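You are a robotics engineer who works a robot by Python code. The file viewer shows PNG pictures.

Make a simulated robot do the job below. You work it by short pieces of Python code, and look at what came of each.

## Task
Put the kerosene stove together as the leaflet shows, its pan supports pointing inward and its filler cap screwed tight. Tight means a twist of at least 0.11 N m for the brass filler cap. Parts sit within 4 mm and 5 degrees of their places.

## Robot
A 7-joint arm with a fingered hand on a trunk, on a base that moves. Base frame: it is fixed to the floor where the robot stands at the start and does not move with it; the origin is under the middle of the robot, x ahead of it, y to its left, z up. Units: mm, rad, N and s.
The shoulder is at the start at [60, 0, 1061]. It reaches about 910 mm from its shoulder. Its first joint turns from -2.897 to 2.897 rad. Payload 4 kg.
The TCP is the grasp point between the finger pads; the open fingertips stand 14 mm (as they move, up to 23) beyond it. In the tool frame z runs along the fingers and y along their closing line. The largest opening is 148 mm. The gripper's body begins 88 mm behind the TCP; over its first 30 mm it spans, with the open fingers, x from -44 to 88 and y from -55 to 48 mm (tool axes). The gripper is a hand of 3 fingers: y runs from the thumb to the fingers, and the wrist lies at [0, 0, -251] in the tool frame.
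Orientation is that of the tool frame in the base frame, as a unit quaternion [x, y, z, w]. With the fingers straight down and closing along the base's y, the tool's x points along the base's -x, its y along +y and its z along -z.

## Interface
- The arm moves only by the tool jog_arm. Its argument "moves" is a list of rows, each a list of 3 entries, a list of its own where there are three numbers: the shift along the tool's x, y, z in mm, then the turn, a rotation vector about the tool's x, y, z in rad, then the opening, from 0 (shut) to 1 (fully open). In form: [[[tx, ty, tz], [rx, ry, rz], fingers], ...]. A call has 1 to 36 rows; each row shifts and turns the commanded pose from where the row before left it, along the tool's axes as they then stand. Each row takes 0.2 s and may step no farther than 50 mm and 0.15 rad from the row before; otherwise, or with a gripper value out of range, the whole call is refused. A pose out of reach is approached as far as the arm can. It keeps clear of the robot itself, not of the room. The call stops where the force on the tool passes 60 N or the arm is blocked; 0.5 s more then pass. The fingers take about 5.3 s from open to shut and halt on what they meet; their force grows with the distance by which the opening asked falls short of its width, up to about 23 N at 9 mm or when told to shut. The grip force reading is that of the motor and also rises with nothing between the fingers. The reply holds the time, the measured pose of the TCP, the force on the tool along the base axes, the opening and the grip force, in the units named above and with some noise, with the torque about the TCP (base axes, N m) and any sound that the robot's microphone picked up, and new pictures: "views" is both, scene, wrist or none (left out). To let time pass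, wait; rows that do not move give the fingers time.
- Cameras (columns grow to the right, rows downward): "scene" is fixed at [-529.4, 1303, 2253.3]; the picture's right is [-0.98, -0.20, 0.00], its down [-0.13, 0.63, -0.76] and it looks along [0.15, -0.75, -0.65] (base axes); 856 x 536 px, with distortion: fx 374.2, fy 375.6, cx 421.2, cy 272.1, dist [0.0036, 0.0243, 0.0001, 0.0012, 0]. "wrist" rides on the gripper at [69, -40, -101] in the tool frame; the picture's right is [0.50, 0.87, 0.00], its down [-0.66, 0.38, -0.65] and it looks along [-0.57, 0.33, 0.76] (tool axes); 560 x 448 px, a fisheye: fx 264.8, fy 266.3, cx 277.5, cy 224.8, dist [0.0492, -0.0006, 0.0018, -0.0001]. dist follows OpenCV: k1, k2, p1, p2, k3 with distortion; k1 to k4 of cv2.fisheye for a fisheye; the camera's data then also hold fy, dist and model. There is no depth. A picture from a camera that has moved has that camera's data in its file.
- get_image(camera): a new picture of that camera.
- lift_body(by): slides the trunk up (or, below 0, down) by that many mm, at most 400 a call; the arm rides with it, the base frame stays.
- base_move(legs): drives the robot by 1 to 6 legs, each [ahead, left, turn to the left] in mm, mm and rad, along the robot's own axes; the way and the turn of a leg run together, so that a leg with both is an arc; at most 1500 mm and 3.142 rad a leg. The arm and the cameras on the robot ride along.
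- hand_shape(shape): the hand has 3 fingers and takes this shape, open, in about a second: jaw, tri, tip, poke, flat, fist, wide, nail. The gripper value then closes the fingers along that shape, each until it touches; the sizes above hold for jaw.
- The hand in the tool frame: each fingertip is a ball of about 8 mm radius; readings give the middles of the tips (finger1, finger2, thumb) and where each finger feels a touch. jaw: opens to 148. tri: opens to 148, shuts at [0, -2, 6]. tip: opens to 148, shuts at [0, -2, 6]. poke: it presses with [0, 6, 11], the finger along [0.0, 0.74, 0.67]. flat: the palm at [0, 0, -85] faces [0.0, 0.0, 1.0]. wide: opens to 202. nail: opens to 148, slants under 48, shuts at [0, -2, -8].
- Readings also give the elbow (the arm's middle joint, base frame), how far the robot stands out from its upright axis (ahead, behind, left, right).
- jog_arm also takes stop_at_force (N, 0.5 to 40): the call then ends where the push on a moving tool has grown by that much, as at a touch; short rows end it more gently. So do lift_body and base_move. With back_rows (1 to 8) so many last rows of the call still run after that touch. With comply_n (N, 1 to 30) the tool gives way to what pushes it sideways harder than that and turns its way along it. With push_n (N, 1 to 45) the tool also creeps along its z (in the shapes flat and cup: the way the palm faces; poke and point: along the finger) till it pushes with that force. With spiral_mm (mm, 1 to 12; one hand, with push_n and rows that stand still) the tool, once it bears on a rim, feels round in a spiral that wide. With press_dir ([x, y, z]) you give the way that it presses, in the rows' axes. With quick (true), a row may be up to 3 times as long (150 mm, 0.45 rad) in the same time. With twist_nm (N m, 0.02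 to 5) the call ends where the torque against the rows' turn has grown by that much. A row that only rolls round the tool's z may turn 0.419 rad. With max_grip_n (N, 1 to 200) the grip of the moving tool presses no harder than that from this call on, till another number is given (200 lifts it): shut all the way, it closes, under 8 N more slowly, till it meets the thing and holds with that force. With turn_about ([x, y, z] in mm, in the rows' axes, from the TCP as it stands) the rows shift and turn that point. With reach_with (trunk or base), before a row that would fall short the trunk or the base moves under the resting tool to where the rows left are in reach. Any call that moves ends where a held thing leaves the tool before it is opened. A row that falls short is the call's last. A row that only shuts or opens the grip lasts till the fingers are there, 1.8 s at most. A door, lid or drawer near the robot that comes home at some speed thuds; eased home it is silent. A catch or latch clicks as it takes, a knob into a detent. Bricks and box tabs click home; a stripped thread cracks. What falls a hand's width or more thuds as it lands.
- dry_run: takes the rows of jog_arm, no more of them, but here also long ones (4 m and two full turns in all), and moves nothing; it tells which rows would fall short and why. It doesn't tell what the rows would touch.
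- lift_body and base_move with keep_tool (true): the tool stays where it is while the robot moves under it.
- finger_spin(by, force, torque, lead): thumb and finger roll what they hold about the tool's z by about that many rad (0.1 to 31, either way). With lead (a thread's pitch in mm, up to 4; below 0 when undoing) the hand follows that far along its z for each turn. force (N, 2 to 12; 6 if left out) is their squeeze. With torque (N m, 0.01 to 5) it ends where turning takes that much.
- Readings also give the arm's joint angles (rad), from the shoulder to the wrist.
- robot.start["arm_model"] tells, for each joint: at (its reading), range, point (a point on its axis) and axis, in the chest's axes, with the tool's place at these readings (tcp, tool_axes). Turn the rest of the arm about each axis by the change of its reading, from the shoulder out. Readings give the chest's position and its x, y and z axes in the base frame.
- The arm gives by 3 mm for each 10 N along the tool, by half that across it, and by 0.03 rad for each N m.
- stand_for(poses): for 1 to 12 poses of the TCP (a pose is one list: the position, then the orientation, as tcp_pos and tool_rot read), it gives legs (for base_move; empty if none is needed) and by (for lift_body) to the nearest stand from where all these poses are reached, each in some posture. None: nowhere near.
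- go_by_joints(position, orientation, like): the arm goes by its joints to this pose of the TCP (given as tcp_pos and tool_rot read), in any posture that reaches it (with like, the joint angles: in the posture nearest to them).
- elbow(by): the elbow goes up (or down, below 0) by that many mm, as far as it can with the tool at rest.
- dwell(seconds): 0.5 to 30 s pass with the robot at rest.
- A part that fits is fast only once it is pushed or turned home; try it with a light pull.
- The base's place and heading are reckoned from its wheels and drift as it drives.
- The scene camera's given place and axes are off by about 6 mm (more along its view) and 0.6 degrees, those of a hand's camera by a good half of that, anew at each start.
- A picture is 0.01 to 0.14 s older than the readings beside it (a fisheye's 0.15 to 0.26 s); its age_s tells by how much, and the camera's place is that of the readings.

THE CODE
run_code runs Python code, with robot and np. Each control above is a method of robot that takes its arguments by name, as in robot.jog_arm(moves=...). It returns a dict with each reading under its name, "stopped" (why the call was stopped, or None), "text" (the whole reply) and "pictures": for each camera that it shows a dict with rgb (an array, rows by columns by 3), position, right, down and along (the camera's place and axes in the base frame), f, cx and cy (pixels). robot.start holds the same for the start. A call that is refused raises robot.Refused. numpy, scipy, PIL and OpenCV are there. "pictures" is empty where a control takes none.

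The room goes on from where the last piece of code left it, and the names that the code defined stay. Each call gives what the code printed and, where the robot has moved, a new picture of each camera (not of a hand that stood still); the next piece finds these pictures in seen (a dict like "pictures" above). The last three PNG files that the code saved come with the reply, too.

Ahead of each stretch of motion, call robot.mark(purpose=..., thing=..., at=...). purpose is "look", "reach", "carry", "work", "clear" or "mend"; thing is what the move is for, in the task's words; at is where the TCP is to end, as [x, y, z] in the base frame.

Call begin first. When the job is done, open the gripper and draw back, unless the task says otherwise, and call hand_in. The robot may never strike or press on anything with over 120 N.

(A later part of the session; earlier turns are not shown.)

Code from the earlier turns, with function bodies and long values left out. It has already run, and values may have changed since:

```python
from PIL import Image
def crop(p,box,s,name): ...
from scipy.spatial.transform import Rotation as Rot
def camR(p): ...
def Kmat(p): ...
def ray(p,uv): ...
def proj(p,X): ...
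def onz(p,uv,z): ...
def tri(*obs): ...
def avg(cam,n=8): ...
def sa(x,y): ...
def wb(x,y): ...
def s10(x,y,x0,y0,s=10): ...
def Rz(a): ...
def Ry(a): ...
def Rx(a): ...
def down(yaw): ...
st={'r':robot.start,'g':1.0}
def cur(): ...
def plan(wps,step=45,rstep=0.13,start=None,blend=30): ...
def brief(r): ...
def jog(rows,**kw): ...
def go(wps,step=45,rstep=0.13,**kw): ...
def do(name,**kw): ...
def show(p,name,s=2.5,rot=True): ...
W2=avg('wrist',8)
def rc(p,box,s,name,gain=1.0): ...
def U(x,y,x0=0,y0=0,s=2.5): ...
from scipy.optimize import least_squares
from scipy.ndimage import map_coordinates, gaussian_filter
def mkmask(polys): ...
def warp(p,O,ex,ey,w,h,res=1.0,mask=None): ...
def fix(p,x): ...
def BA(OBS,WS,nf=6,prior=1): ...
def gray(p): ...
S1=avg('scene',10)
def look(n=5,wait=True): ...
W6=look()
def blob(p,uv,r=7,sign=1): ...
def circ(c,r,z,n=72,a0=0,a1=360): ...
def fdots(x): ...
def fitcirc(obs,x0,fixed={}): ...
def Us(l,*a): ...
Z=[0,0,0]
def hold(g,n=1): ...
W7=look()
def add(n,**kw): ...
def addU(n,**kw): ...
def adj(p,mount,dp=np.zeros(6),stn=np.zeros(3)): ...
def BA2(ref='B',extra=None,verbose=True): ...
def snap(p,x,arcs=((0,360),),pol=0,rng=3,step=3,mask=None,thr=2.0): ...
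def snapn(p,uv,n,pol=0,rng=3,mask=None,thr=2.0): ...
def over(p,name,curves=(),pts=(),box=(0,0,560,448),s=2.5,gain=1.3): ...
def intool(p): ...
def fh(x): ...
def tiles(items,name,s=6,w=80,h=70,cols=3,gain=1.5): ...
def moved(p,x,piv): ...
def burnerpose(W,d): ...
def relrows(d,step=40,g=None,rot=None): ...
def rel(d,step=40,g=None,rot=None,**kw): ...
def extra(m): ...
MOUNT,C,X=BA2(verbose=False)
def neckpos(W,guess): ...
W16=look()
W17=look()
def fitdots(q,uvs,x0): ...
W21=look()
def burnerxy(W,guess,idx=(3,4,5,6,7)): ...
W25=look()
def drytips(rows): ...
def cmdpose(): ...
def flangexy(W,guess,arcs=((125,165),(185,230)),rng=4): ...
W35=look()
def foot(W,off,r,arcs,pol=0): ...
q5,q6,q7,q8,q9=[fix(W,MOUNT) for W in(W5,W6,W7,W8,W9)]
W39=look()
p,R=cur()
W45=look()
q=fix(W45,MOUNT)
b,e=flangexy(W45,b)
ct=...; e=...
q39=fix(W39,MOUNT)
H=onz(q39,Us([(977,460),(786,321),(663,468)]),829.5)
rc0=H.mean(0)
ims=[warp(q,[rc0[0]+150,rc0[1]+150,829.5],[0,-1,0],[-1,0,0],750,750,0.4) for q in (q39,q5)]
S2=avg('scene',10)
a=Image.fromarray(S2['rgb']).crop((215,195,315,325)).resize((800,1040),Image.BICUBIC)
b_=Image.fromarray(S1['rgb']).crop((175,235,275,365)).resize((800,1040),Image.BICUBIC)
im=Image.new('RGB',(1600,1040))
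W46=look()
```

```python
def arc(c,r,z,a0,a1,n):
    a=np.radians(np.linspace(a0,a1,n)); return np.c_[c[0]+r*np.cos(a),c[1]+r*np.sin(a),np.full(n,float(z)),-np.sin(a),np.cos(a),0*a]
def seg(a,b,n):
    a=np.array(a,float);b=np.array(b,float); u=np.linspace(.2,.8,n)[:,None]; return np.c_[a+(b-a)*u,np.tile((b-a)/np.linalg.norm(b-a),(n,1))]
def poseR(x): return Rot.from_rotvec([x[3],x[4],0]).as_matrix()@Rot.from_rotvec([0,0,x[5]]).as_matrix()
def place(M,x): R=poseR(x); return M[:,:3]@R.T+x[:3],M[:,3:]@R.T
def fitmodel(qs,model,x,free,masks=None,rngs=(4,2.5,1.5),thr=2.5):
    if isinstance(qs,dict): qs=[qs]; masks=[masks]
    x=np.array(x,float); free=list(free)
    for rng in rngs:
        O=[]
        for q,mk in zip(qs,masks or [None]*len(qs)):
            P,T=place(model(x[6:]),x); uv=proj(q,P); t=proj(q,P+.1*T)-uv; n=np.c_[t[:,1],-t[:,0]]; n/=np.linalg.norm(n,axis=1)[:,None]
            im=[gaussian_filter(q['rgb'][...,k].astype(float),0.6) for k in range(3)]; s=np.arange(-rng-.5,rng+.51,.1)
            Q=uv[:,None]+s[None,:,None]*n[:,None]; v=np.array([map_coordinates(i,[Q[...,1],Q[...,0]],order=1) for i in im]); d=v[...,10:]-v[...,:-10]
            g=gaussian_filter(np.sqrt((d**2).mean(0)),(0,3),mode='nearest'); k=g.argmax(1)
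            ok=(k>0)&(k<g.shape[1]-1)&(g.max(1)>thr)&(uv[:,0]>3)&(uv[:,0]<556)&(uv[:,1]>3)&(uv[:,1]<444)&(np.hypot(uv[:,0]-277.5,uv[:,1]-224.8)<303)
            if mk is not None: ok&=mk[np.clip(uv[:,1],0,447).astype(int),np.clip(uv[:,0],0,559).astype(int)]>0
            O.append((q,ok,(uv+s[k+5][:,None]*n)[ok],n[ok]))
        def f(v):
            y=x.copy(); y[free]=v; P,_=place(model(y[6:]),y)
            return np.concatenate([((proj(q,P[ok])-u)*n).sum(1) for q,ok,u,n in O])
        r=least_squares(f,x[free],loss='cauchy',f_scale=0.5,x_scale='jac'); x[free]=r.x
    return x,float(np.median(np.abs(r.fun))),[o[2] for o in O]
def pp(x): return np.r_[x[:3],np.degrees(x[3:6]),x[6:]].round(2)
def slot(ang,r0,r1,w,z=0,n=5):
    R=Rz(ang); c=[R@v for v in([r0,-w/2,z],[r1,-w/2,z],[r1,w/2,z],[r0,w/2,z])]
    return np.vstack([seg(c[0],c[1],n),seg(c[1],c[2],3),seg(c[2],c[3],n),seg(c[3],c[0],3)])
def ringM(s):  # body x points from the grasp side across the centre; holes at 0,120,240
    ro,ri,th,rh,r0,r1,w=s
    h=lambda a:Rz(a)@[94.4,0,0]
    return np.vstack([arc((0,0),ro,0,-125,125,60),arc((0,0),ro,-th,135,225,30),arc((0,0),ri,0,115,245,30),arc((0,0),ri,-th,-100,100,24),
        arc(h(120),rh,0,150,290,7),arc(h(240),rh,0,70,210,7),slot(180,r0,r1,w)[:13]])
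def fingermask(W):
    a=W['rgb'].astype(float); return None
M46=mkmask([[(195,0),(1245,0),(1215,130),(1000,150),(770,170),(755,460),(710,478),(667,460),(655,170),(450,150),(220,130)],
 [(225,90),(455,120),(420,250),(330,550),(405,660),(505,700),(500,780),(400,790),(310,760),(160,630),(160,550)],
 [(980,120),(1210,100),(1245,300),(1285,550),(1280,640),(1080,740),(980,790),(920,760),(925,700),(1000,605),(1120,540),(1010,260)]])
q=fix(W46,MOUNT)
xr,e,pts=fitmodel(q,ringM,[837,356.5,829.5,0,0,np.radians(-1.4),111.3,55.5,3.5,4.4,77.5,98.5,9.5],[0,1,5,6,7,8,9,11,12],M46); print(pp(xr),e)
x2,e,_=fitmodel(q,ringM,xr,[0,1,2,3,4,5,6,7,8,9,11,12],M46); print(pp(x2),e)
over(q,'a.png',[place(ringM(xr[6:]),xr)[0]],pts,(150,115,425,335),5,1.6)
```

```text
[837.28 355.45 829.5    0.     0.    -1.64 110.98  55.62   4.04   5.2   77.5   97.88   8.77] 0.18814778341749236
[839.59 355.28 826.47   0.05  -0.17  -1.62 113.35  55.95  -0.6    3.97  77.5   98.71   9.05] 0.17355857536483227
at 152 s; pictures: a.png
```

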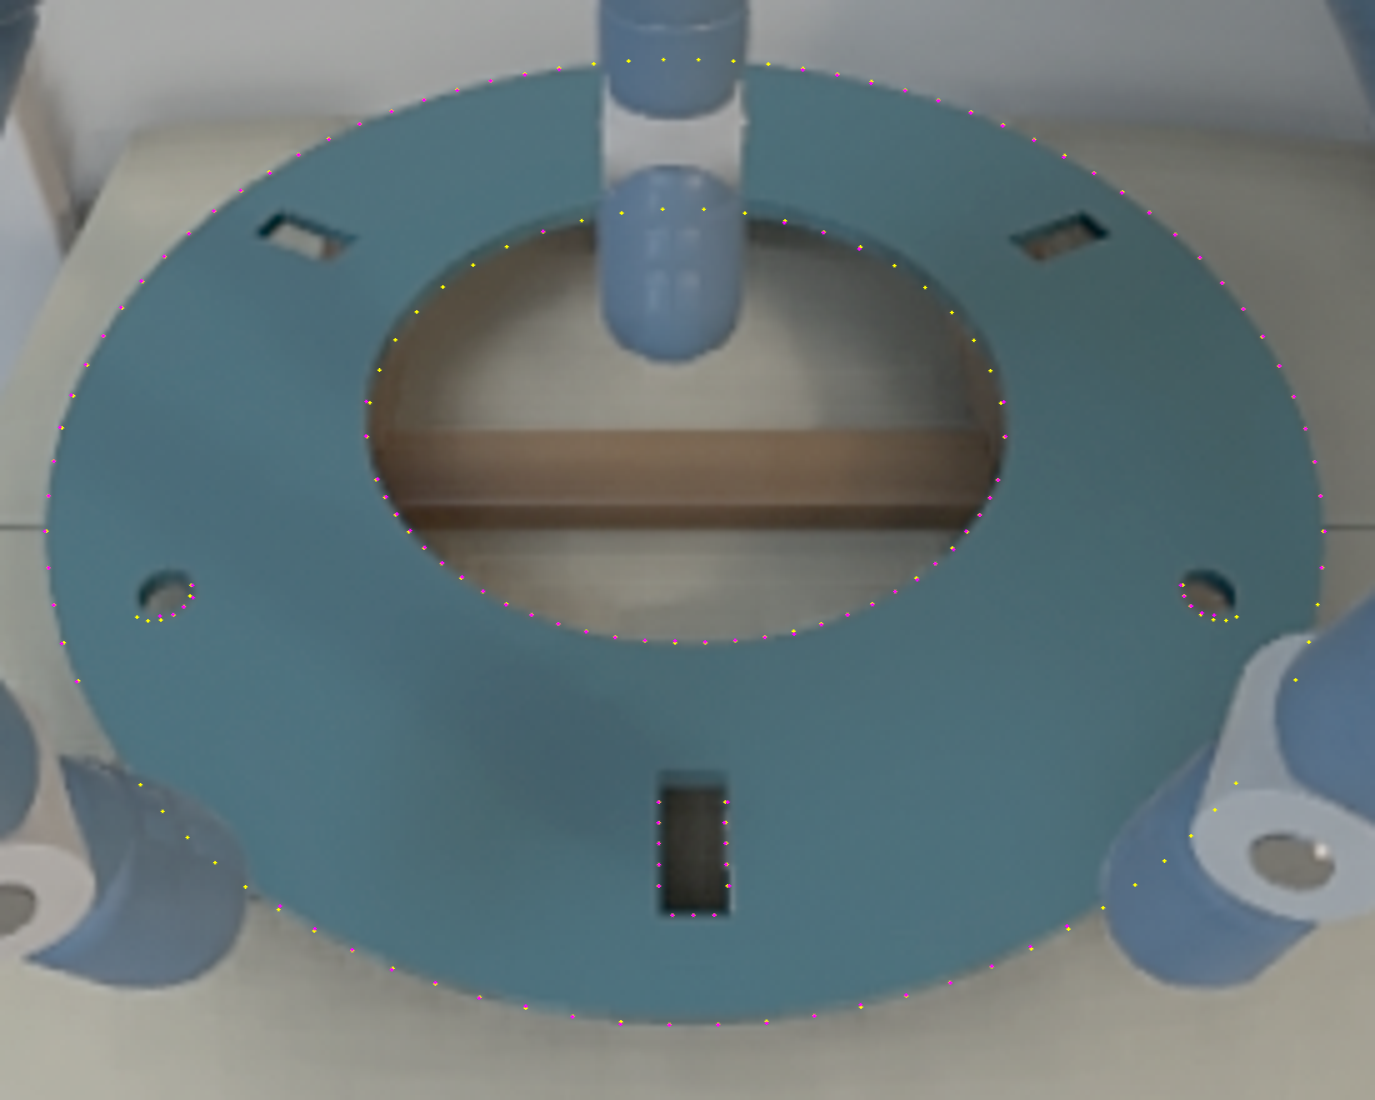

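```python
Hh=onz(q,Us([(167,594),(1209,594)],150,115,5),829.5); print(Hh,np.linalg.norm(Hh[0]-Hh[1])/3**.5)
r=jog(plan([((746.3,358.2,860),),((746.3,358.2,832),)],step=10),stop_at_force=6)
W47=look(); brief(st['r']); q=fix(W47,MOUNT)
xr[9]=4.4
x47,e,pts=fitmodel(q,ringM,xr,[0,1,2,5],M46); print(pp(x47),e)
over(q,'a.png',[place(ringM(x47[6:]),x47)[0]],pts,(110,85,465,315),4,1.6)
```

```text
[[792.333 437.163 829.5  ]
 [787.666 275.925 829.5  ]] 93.12960232623337
t 154.3 pos [747.3, 359.2, 833.4] yaw/ry/rx [-31.58   0.16   0.28] F [0.1, -0.5, 0.7] T [0.01, 0.03, -0.03] gap 91.9 grip 0.0 stop None
   q [-0.679, 1.007, -0.04, 1.07, 0.045, 1.065, -0.386] tips [[46.6, 26.4, 5.8], [-47.2, 27.7, 5.5], [0.7, -53.6, 5.5]] {"joints allow a turn about the tool's z of": [3.84, -2.967]}
t 154.8 pos [747.3, 359.1, 833.7] yaw/ry/rx [-31.58   0.16   0.28] F [0.0, -1.0, -0.7] T [0.03, -0.04, 0.0] gap 91.9 grip 0.1 stop None
   q [-0.679, 1.005, -0.04, 1.072, 0.045, 1.065, -0.386] tips [[46.6, 26.4, 5.8], [-47.2, 27.7, 5.5], [0.7, -53.6, 5.5]] {'mean force': [0.01, 0.17, -0.17]}
[837.89 355.29 830.52   0.     0.    -1.62 110.98  55.62   4.04   4.4   77.5   97.88   8.77] 0.1862000355913673
at 155 s; pictures: scene, wrist, a.png
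```

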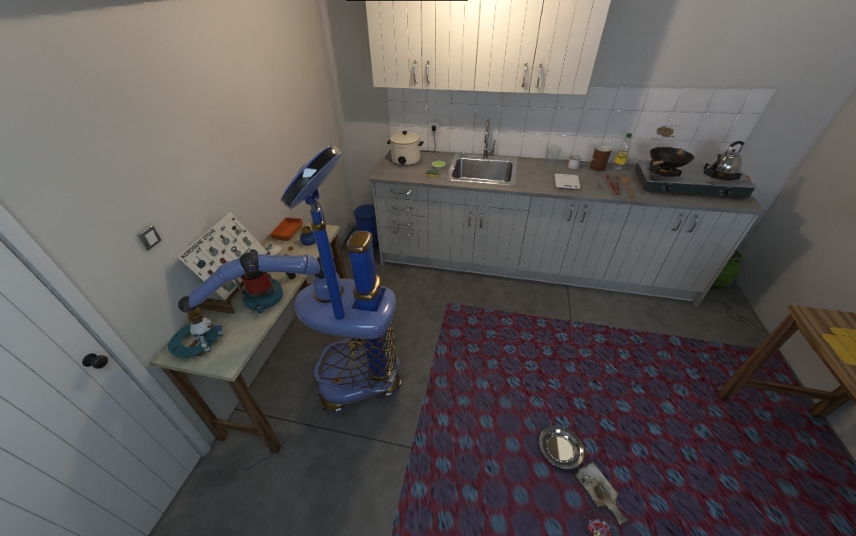

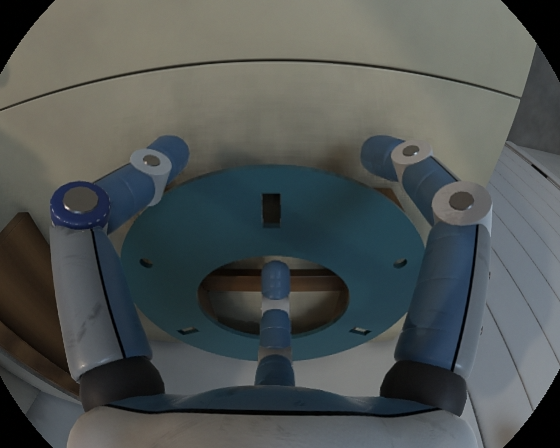

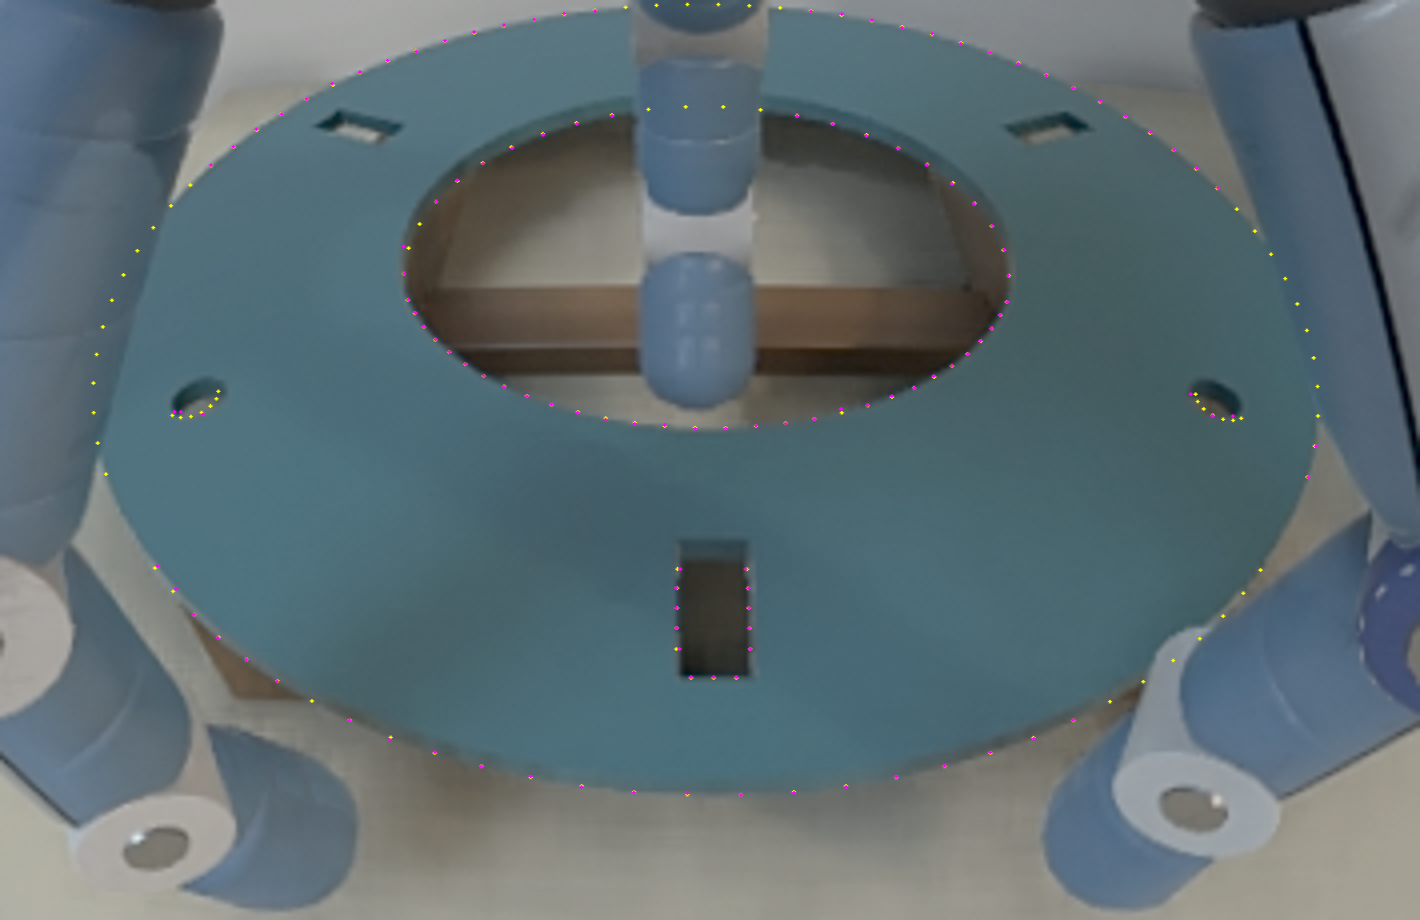

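```python
jog([[[0,0,1],Z,0.62]]+hold(0,2),max_grip_n=200)
W48=look(); brief(st['r']); show(W48,'a.png')
```

```text
t 157.8 pos [746.9, 359.4, 832.9] yaw/ry/rx [-31.32   0.16   0.28] F [0.1, -0.3, -0.1] T [0.04, 0.05, 0.02] gap 15.1 grip 16.4 stop None
   q [-0.679, 1.007, -0.04, 1.07, 0.045, 1.065, -0.386] tips [[4.3, 3.0, -0.3], [-8.6, 3.2, 1.0], [-0.3, -8.7, 1.4]] {'mean force': [0.11, 0.18, -0.14], 'touch': [[30.4, 23.4, -40.3], [-28.6, 16.3, -28.5], [-3.9, -39.0, -41.0]], "joints allow a turn about the tool's z of": [3.84, -2.967]}
t 158.3 pos [746.9, 359.5, 832.9] yaw/ry/rx [-31.44   0.41   0.23] F [-0.1, 0.3, 0.6] T [-0.03, 0.07, 0.03] gap 17.5 grip 21.7 stop None
   q [-0.677, 1.007, -0.04, 1.07, 0.045, 1.065, -0.387] tips [[4.0, 3.6, -0.2], [-8.7, 4.4, 0.4], [0.3, -7.2, 1.5]] {'mean force': [0.01, 0.28, -0.13], 'touch': [[29.4, 22.9, -40.2], [-28.3, 15.3, -28.6], [-4.5, -39.1, -41.0]]}
at 158 s; pictures: scene, wrist, a.png
```

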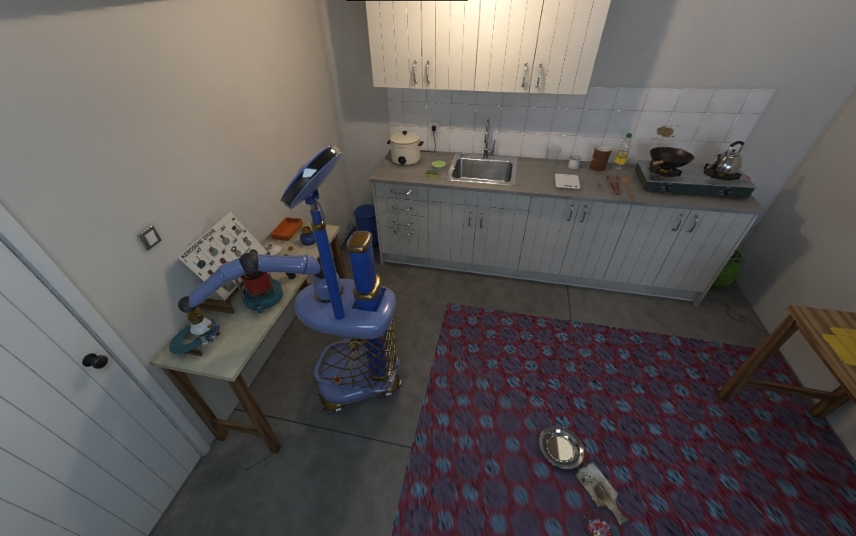

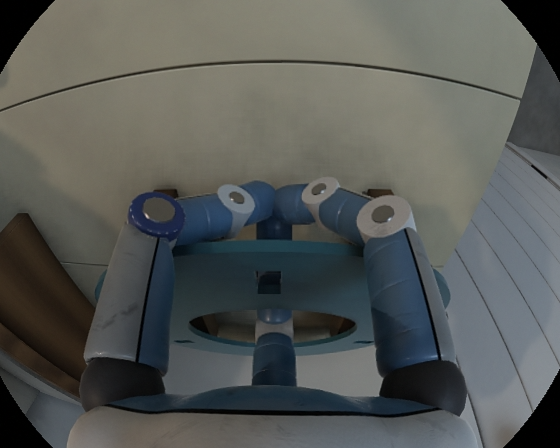

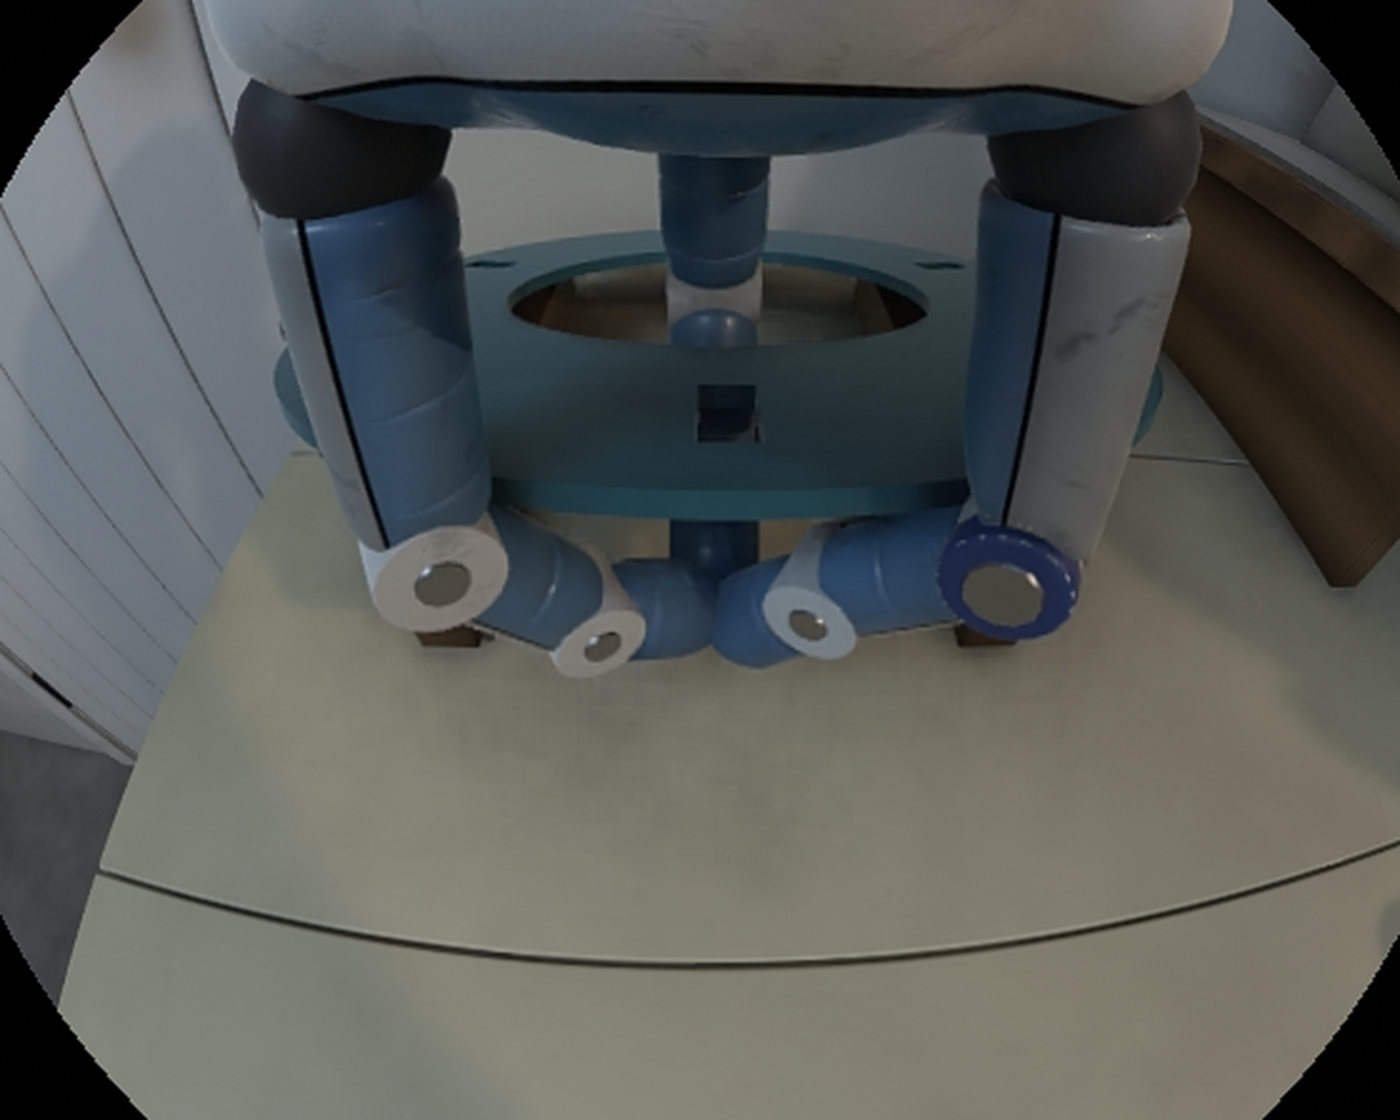

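```python
robot.mark(purpose='mend',thing='top ring',at=[746,359,834])
for gs in (np.arange(0.12,0.31,0.025),np.arange(0.325,0.43,0.025)):
    jog([[Z,Z,float(g)] for g in gs])
W49=look(); brief(st['r']); show(W49,'a.png')
```

```text
t 161.2 pos [746.9, 359.4, 833.0] yaw/ry/rx [-31.43   0.19   0.17] F [-0.7, 0.3, -0.7] T [-0.05, -0.02, 0.01] gap 28.2 grip 0.1 stop None
   q [-0.679, 1.007, -0.04, 1.072, 0.045, 1.063, -0.386] tips [[7.3, 3.4, 0.3], [-13.6, 6.5, 1.0], [0.1, -16.0, 2.1]] {'mean force': [-0.05, -0.05, -1.08], 'touch': [[30.4, 22.6, -37.1], [-28.3, 16.5, -25.6], None], "joints allow a turn about the tool's z of": [3.84, -2.967]}
t 163.3 pos [746.9, 359.3, 833.0] yaw/ry/rx [-31.43   0.16   0.28] F [0.4, -1.1, -0.4] T [0.02, 0.04, 0.0] gap 65.2 grip 3.7 stop None
   q [-0.679, 1.007, -0.04, 1.072, 0.045, 1.063, -0.386] tips [[34.6, 19.4, 6.3], [-36.2, 20.8, 5.1], [-0.5, -40.3, 5.7]] {'mean force': [0.47, -0.09, -1.56], 'touch': [None, [-30.1, 18.6, 1.9], [-4.8, -36.3, -0.5]], "joints allow a turn about the tool's z of": [3.84, -2.967]}
t 163.8 pos [746.8, 359.3, 833.0] yaw/ry/rx [-31.43   0.16   0.28] F [0.3, -0.1, -0.3] T [-0.03, 0.05, -0.07] gap 59.7 grip 2.7 stop None
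   q [-0.679, 1.007, -0.04, 1.072, 0.045, 1.063, -0.384] tips [[28.7, 16.3, 5.5], [-33.9, 20.8, 5.4], [-0.1, -35.9, 4.6]] {'mean force': [0.11, 0.14, -0.46], 'touch': [[27.9, 19.8, -4.5], [-32.2, 18.0, -1.2], [-3.5, -34.8, -3.9]]}
at 164 s; pictures: scene, wrist, a.png
```

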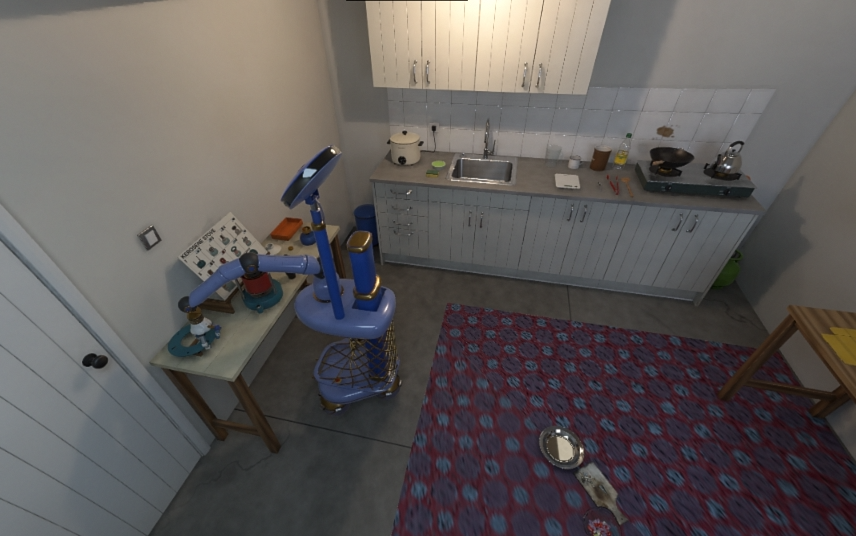

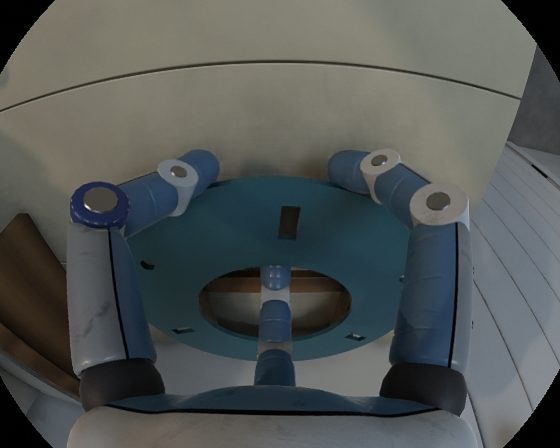

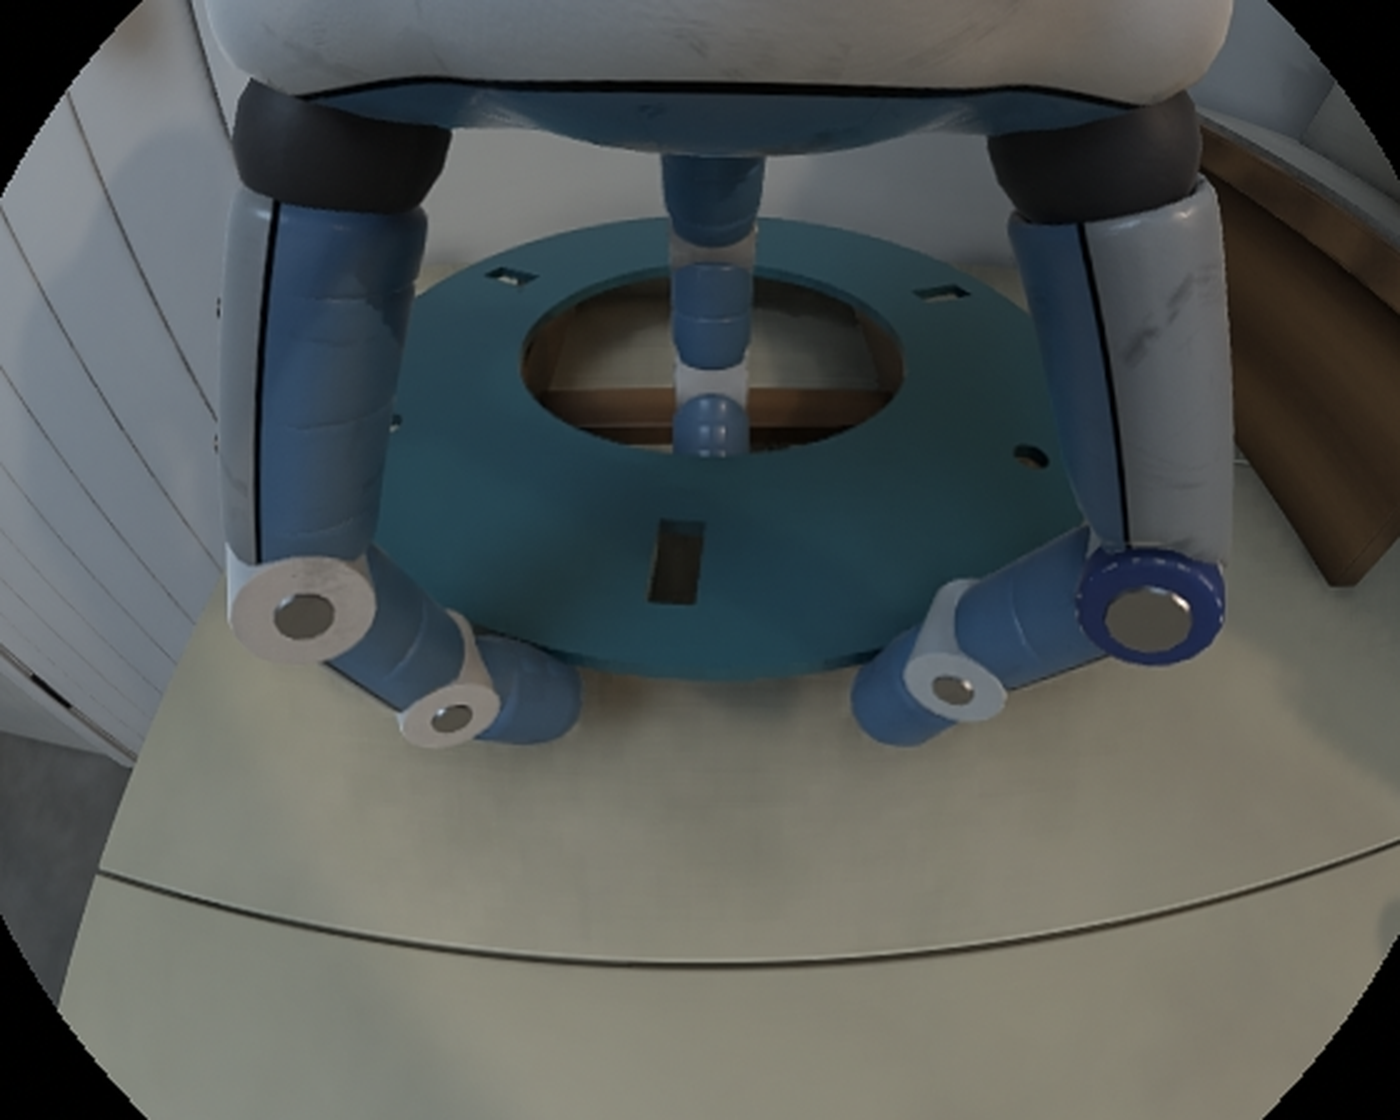

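```python
M49=mkmask([[(195,0),(1245,0),(1215,130),(1000,150),(770,170),(757,465),(667,465),(655,170),(450,150),(220,130)],
 [(225,90),(455,120),(432,250),(385,540),(480,620),(590,660),(585,740),(400,760),(215,640),(210,500)],
 [(980,120),(1220,100),(1245,550),(1220,660),(1000,730),(880,755),(845,700),(870,640),(940,575),(1075,520),(1000,240)]])
q=fix(W49,MOUNT)
# coarse start from the slots
def coarse(q,obs,x0):
    def f(v):
        x=np.r_[v,x0[6:]]; return np.concatenate([proj(q,poseR(x)@np.array(P,float)+x[:3])[0]-uv for P,uv in obs])
    s=least_squares(f,x0[:6]); return np.r_[s.x,x0[6:]]
x0=coarse(q,[(Rz(60)@[87.7,0,0],U(511,276)),(Rz(-60)@[87.7,0,0],U(942,293)),([-97.9,4.4,0],U(648,603)),([-97.9,-4.4,0],U(695,604)),([-77.5,0,0],U(682,520)),(Rz(240)@[93.3,0,0],U(1031,456))],x47)
x49,e,pts=fitmodel(q,ringM,x0,range(6),M49); print(pp(x0),pp(x49),e)
t,R=cur()
for p_ in st['r']['touch']+st['r']['fingertips']:
    v=poseR(x49).T@(t+R@p_-x49[:3]); print(v,np.hypot(v[0],v[1]))
jog([[Z,Z,float(g)] for g in (0.45,0.475,0.5,0.53,0.56)])
W50=look(); brief(st['r']); q=fix(W50,MOUNT); x0=x49.copy(); x0[2:5]=[830.5,0,0]
x50,e,pts=fitmodel(q,ringM,x0,range(6),M46&M49,rngs=(6,4,2.5,1.5)); print(pp(x50),e)
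over(q,'a.png',[place(ringM(x50[6:]),x50)[0]],pts,(110,85,465,315),4,1.6)
```

```text
[837.43 356.65 833.13   0.13   2.46  -6.32 110.98  55.62   4.04   4.4   77.5   97.88   8.77] [837.33 356.92 833.35   0.08   2.3   -6.12 110.98  55.62   4.04   4.4   77.5   97.88   8.77] 0.12683676279256256
[-107.096   22.527    0.117] 109.43962158467963
[-53.447  -4.778  -1.416] 53.66028089270609
[-102.028  -40.251   -0.766] 109.68067038531615
[-108.946   19.78    -9.978] 110.72741001409325
[-50.473  -2.925  -7.898] 50.557430016212514
[-105.257  -39.728   -9.386] 112.50496892030162
t 166.2 pos [746.9, 359.4, 833.5] yaw/ry/rx [-31.43   0.16   0.28] F [0.5, 0.2, 0.5] T [-0.04, 0.02, 0.01] gap 82.5 grip 0.1 stop None
   q [-0.679, 1.005, -0.04, 1.073, 0.045, 1.063, -0.386] tips [[43.1, 23.9, 5.8], [-42.8, 25.0, 5.3], [0.2, -50.2, 5.5]] {'mean force': [-0.07, 0.02, -0.39], "joints allow a turn about the tool's z of": [3.84, -2.967]}
t 166.7 pos [746.9, 359.3, 833.5] yaw/ry/rx [-31.43   0.16   0.28] F [0.3, 0.1, -0.1] T [0.02, -0.01, 0.0] gap 82.7 grip 0.1 stop None
   q [-0.679, 1.005, -0.04, 1.073, 0.045, 1.063, -0.386] tips [[43.1, 24.4, 6.0], [-43.5, 25.1, 6.5], [0.2, -50.2, 5.5]] {'mean force': [0.07, 0.13, 0.27]}
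[838.44 356.96 829.59   0.04  -0.14  -6.39 110.98  55.62   4.04   4.4   77.5   97.88   8.77] 0.17904147801590167
at 167 s; pictures: scene, wrist, a.png
```

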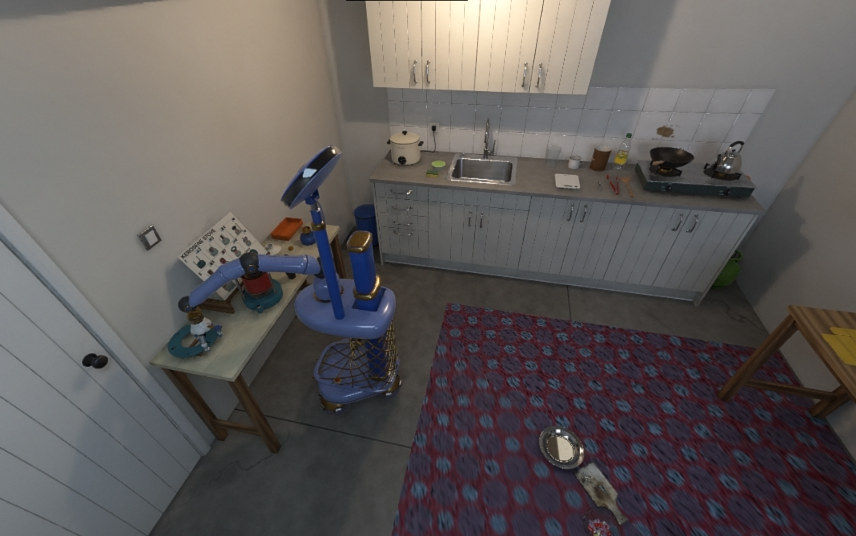

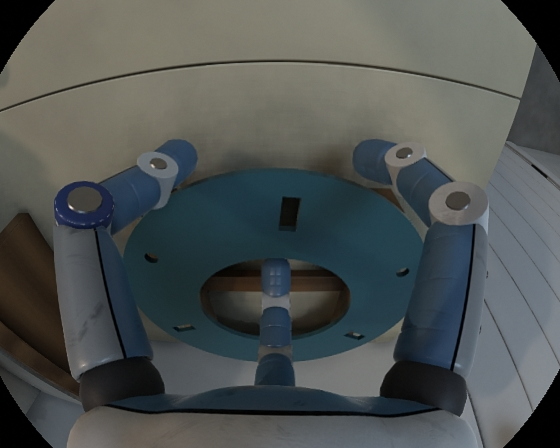

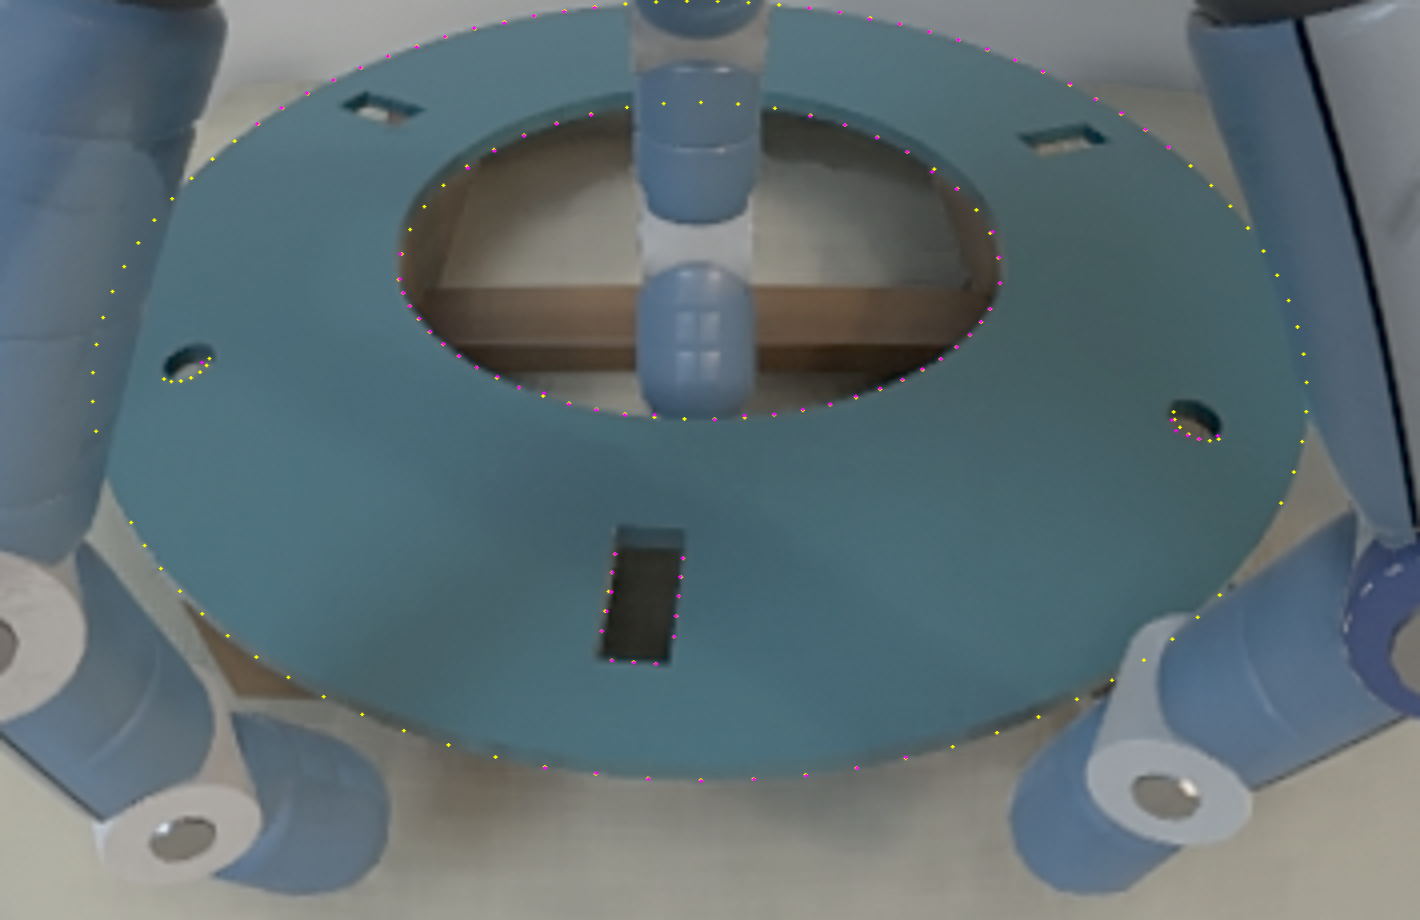

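```python
robot.mark(purpose='reach',thing='top ring',at=[746,359,837])
rel((-1,0,3.4),2); st['r']=robot.dwell(seconds=0.5); print(cur()[0])
W50b=look(wait=False); x50b,e,_=fitmodel(fix(W50b,MOUNT),ringM,x50,[0,1,2,5],M46&M49); print(pp(x50b),e, 'tips above camera-top by',cur()[0][2]-5.8-x50b[2])
```

```text
t 167.4 pos [747.0, 360.3, 835.7] yaw/ry/rx [-31.43   0.16   0.28] F [0.6, 0.0, 0.0] T [0.03, -0.02, 0.01] gap 82.7 grip 0.1 stop None
   q [-0.679, 0.998, -0.04, 1.077, 0.045, 1.066, -0.384] tips [[43.1, 24.4, 6.0], [-43.5, 25.1, 6.5], [0.2, -50.2, 5.5]] {"joints allow a turn about the tool's z of": [3.84, -2.967]}
[746.8 360.3 835.6]
[838.66 357.26 828.33   0.04  -0.14  -6.5  110.98  55.62   4.04   4.4   77.5   97.88   8.77] 0.18866599578082238 tips above camera-top by 1.469358833784554
at 168 s; pictures: scene, wrist
```

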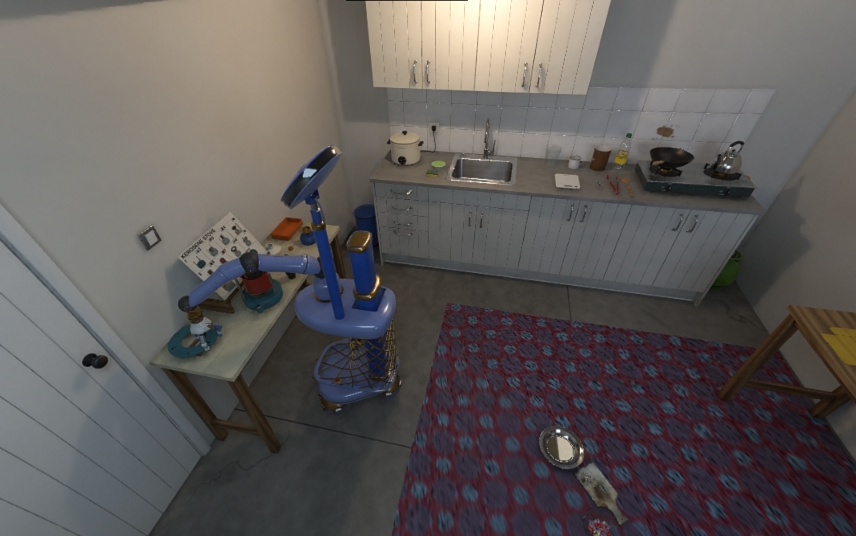

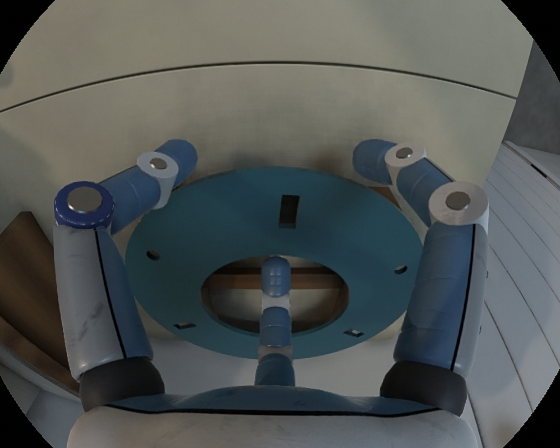

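```python
jog(hold(0.40,3))
W51=look(); brief(st['r']); q=fix(W51,MOUNT)
x51,e,pts=fitmodel(q,ringM,x50b,range(6),M46&M49,rngs=(6,4,2.5,1.5)); print(pp(x51),e)
over(q,'a.png',[place(ringM(x51[6:]),x51)[0]],pts,(110,85,465,315),4,1.6)
```

```text
t 169.6 pos [747.8, 359.2, 840.2] yaw/ry/rx [-31.58  -0.2    0.3 ] F [0.6, 0.0, 8.4] T [-0.06, -0.1, -0.03] gap 58.0 grip 1.4 stop None
   q [-0.682, 0.993, -0.044, 1.077, 0.042, 1.068, -0.38] tips [[30.3, 15.5, 4.5], [-32.2, 18.9, 4.2], [-0.3, -33.7, 5.4]] {'mean force': [-0.66, -0.03, 4.8], 'touch': [[27.2, 16.5, 11.7], [-31.5, 17.1, 11.8], [-0.7, -32.1, 11.7]], "joints allow a turn about the tool's z of": [3.84, -2.967]}
t 170.1 pos [747.9, 359.1, 840.2] yaw/ry/rx [-31.57  -0.35   0.38] F [-1.1, 0.2, 9.0] T [-0.03, -0.19, 0.0] gap 60.1 grip 1.5 stop None
   q [-0.682, 0.991, -0.042, 1.079, 0.042, 1.065, -0.382] tips [[32.4, 17.7, 6.2], [-32.2, 18.9, 4.2], [-0.8, -36.8, 5.3]] {'mean force': [-0.24, 0.35, 8.22], 'touch': [[28.5, 19.9, 11.4], [-32.6, 16.8, 11.9], [-2.9, -34.0, 10.6]]}
[838.08 357.75 830.21   0.13  -0.22  -6.33 110.98  55.62   4.04   4.4   77.5   97.88   8.77] 0.1485227409859188
at 170 s; pictures: scene, wrist, a.png
```

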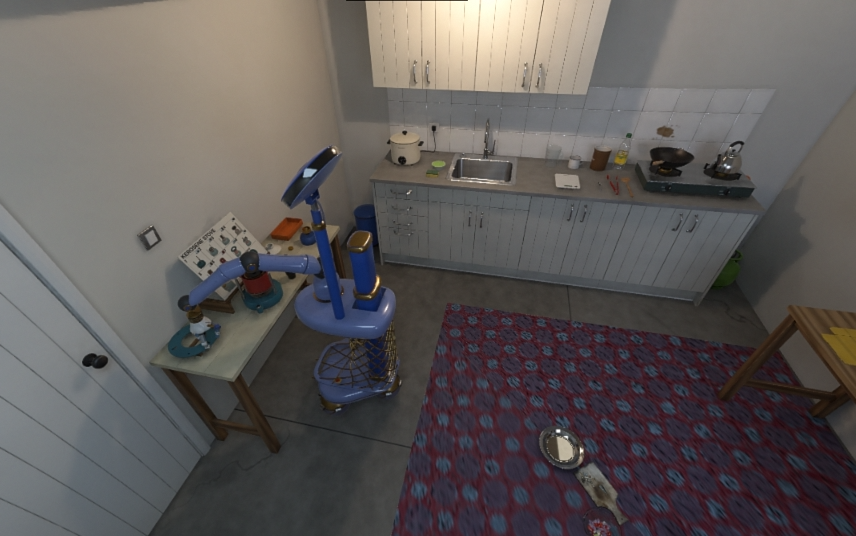

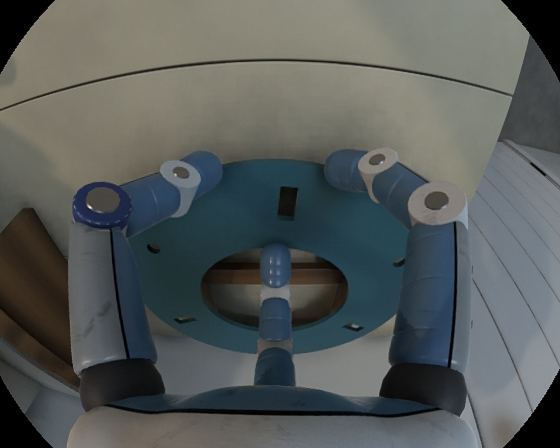

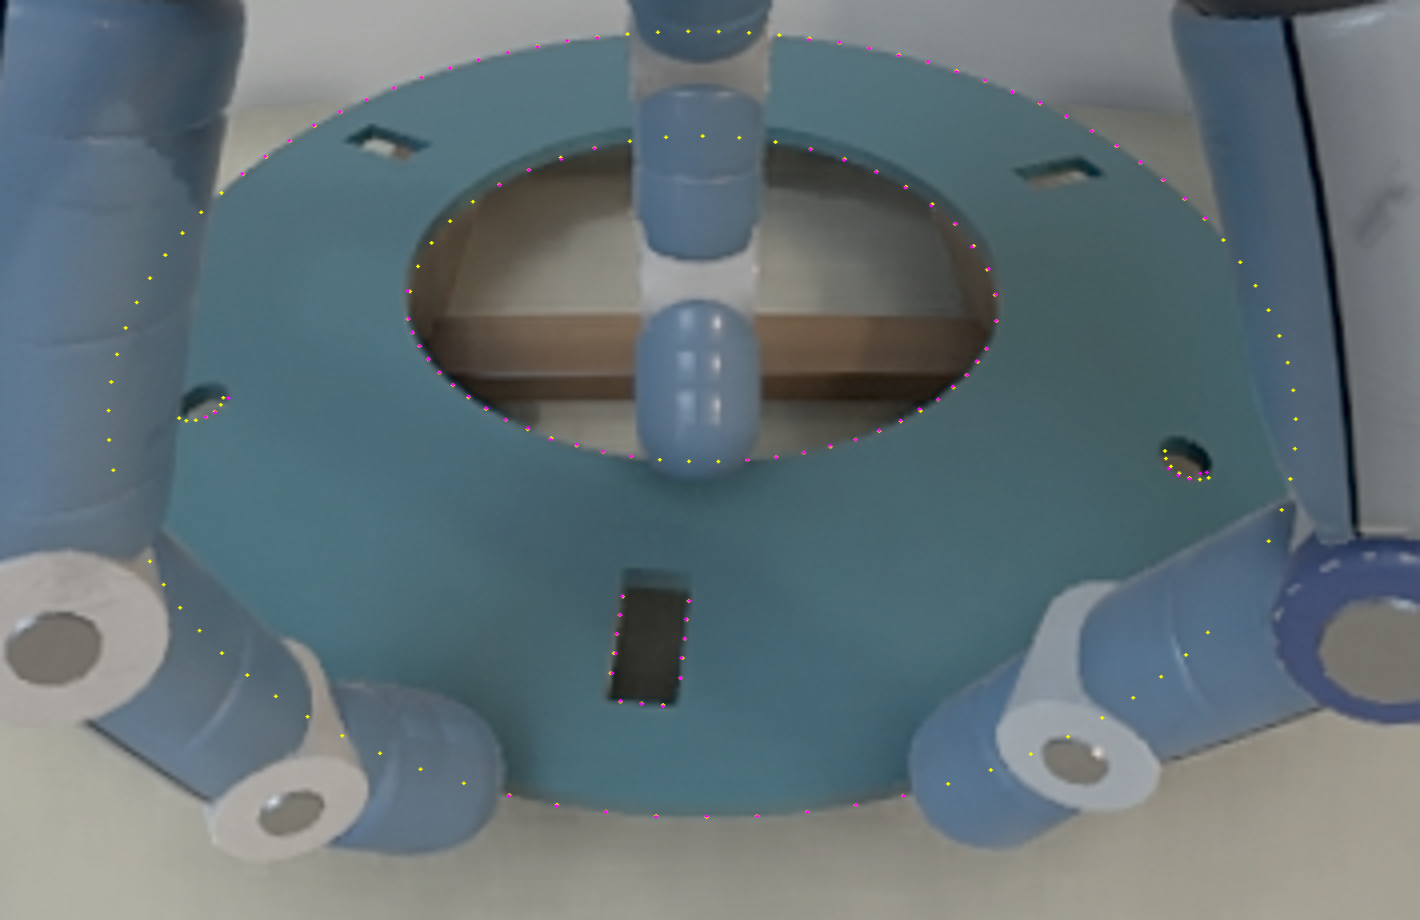

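```python
def onplane(q,uv,n,d):
    r=ray(q,uv)[0]; return q['position']+r*(d-q['position']@n)/(r@n)
for W,kn,dj in((W25,(1085,614),(890,668)),(W16,(1098,616),(902,672)),(W6,(1128,615),(936,687)),(W49,(1147,620),(953,689)),(W46,(1198,619),(1020,717))):
    T=intool(W); tip=np.array(W['r']['fingertips'][2]); a=onplane(T,U(*kn),np.array([1,0,0.]),10.5); b_=onplane(T,U(*dj),np.array([1,0,0.]),9)
    v1=(b_-a)[1:]; v2=(tip-b_)[1:]
    print(a[1:],b_[1:],tip[1:],np.linalg.norm(v1),np.linalg.norm(v2),np.degrees(np.arctan2(*v1)),np.degrees(np.arctan2(*v2)))
q=fix(W48,MOUNT); print('rails',onz(q,Us([(420,645),(480,645),(958,645),(1017,645)]),801)-[838,357.3,0])
q=fix(W46,MOUNT); print('bar',onz(q,Us([(720,551)]),801)-[838,357.3,0],onz(q,Us([(720,541),(720,503)]),807)-[838,357.3,0])
print('table back',onz(q,Us([(445,352),(1060,360)]),801))
```

```text
[-52.693 -42.515] [-33.65  -14.053] [-26.1   6.2] 34.244694037021546 21.61482452532307 33.78532699338327 20.445412537314716
[-55.743 -41.52 ] [-36.474 -11.934] [-29.7   5.9] 35.30757687378703 19.077079811520345 33.07663709203254 20.79828188586357
[-58.3   -45.372] [-42.265 -14.248] [-31.6   4.8] 35.011584996930175 21.830636154818443 27.257763446763786 29.24446861142341
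[-61.691 -44.592] [-45.921 -14.52 ] [-35.9   4.6] 33.95634781917924 21.5865412642074 27.672090754256075 27.660020491709115
[-66.251 -47.131] [-56.554 -13.902] [-53.6   5.5] 34.61438473532868 19.62589703772642 16.268510436460588 8.657151746392499
rails [[-81.498  75.446 801.   ]
 [-81.373  59.405 801.   ]
 [-84.686 -57.588 801.   ]
 [-85.713 -73.633 801.   ]]
bar [ -9.867  -2.634 801.   ] [[-10.346  -2.531 807.   ]
 [  8.826  -3.317 807.   ]]
table back [[976.349 499.074 801.   ]
 [965.712 154.884 801.   ]]
at 170 s; pictures: none, as the robot has not moved
```

```python
def hookR(az,th): return Rz(az)@Ry(-th)@down(150)
Rh=hookR(23.6,40); print(Rh[:,2],Rh@[-19,11,0])
def hookP(c,az,th,Cr,dz): return np.array([c[0],c[1],c[2]+dz])+Rz(az)@[Cr,0,0]-5.8*hookR(az,th)[:,2]
rc0=np.array([838.2,357.3,829.7])
robot.mark(purpose='mend',thing='top ring',at=hookP(rc0,23.6,40,78,0.4).round().tolist())
p,R=cur()
rows=plan([(p+[0,0,22],None,0.4),((790,365,895),Ry(-8)@down(-100),0.26),(hookP(rc0,23.6,40,55,58),Rh),(hookP(rc0,23.6,40,63,36),Rh)],step=25,rstep=0.145)
print(len(rows),robot.dry_run(moves=rows)['text'])
jog(rows); W52=look(); brief(st['r']); show(W52,'a.png')
```

```text
[ 0.589  0.257 -0.766] [-15.401  -6.757 -14.112]
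22 every row is in reach
fingertips at the last pose, as now bent (base frame): [[920.0, 360.0, 871.0], [867.0, 371.0, 836.0], [893.0, 418.0, 872.0]]
t 171.3 pos [755.0, 360.1, 863.3] yaw/ry/rx [-44.14  -1.58   0.84] F [0.4, -0.4, 0.3] T [0.01, 0.04, -0.01] gap 32.7 grip 0.0 stop stopped in row 3: the held thing left the tool; the commanded pose is now the measured one
   q [-0.7, 0.962, -0.089, 1.059, 0.077, 1.093, -0.183] tips [[22.5, 12.9, 6.2], [-23.6, 13.6, 5.0], [-0.6, -25.6, 6.2]] {"joints allow a turn about the tool's z of": [3.491, -3.142], 'stopped in row 3': 'the held thing left the tool; the commanded pose is now the measured one'}
t 171.8 pos [755.1, 360.3, 863.0] yaw/ry/rx [-44.14  -1.58   0.84] F [-0.2, -0.6, -0.1] T [-0.02, -0.01, -0.01] gap 39.5 grip 0.0 stop None
   q [-0.7, 0.963, -0.089, 1.058, 0.077, 1.094, -0.182] tips [[22.5, 12.9, 6.2], [-23.1, 12.8, 5.7], [-0.8, -27.8, 6.3]] {'mean force': [-0.05, 0.2, -0.59]}
at 172 s; pictures: scene, wrist, a.png
```

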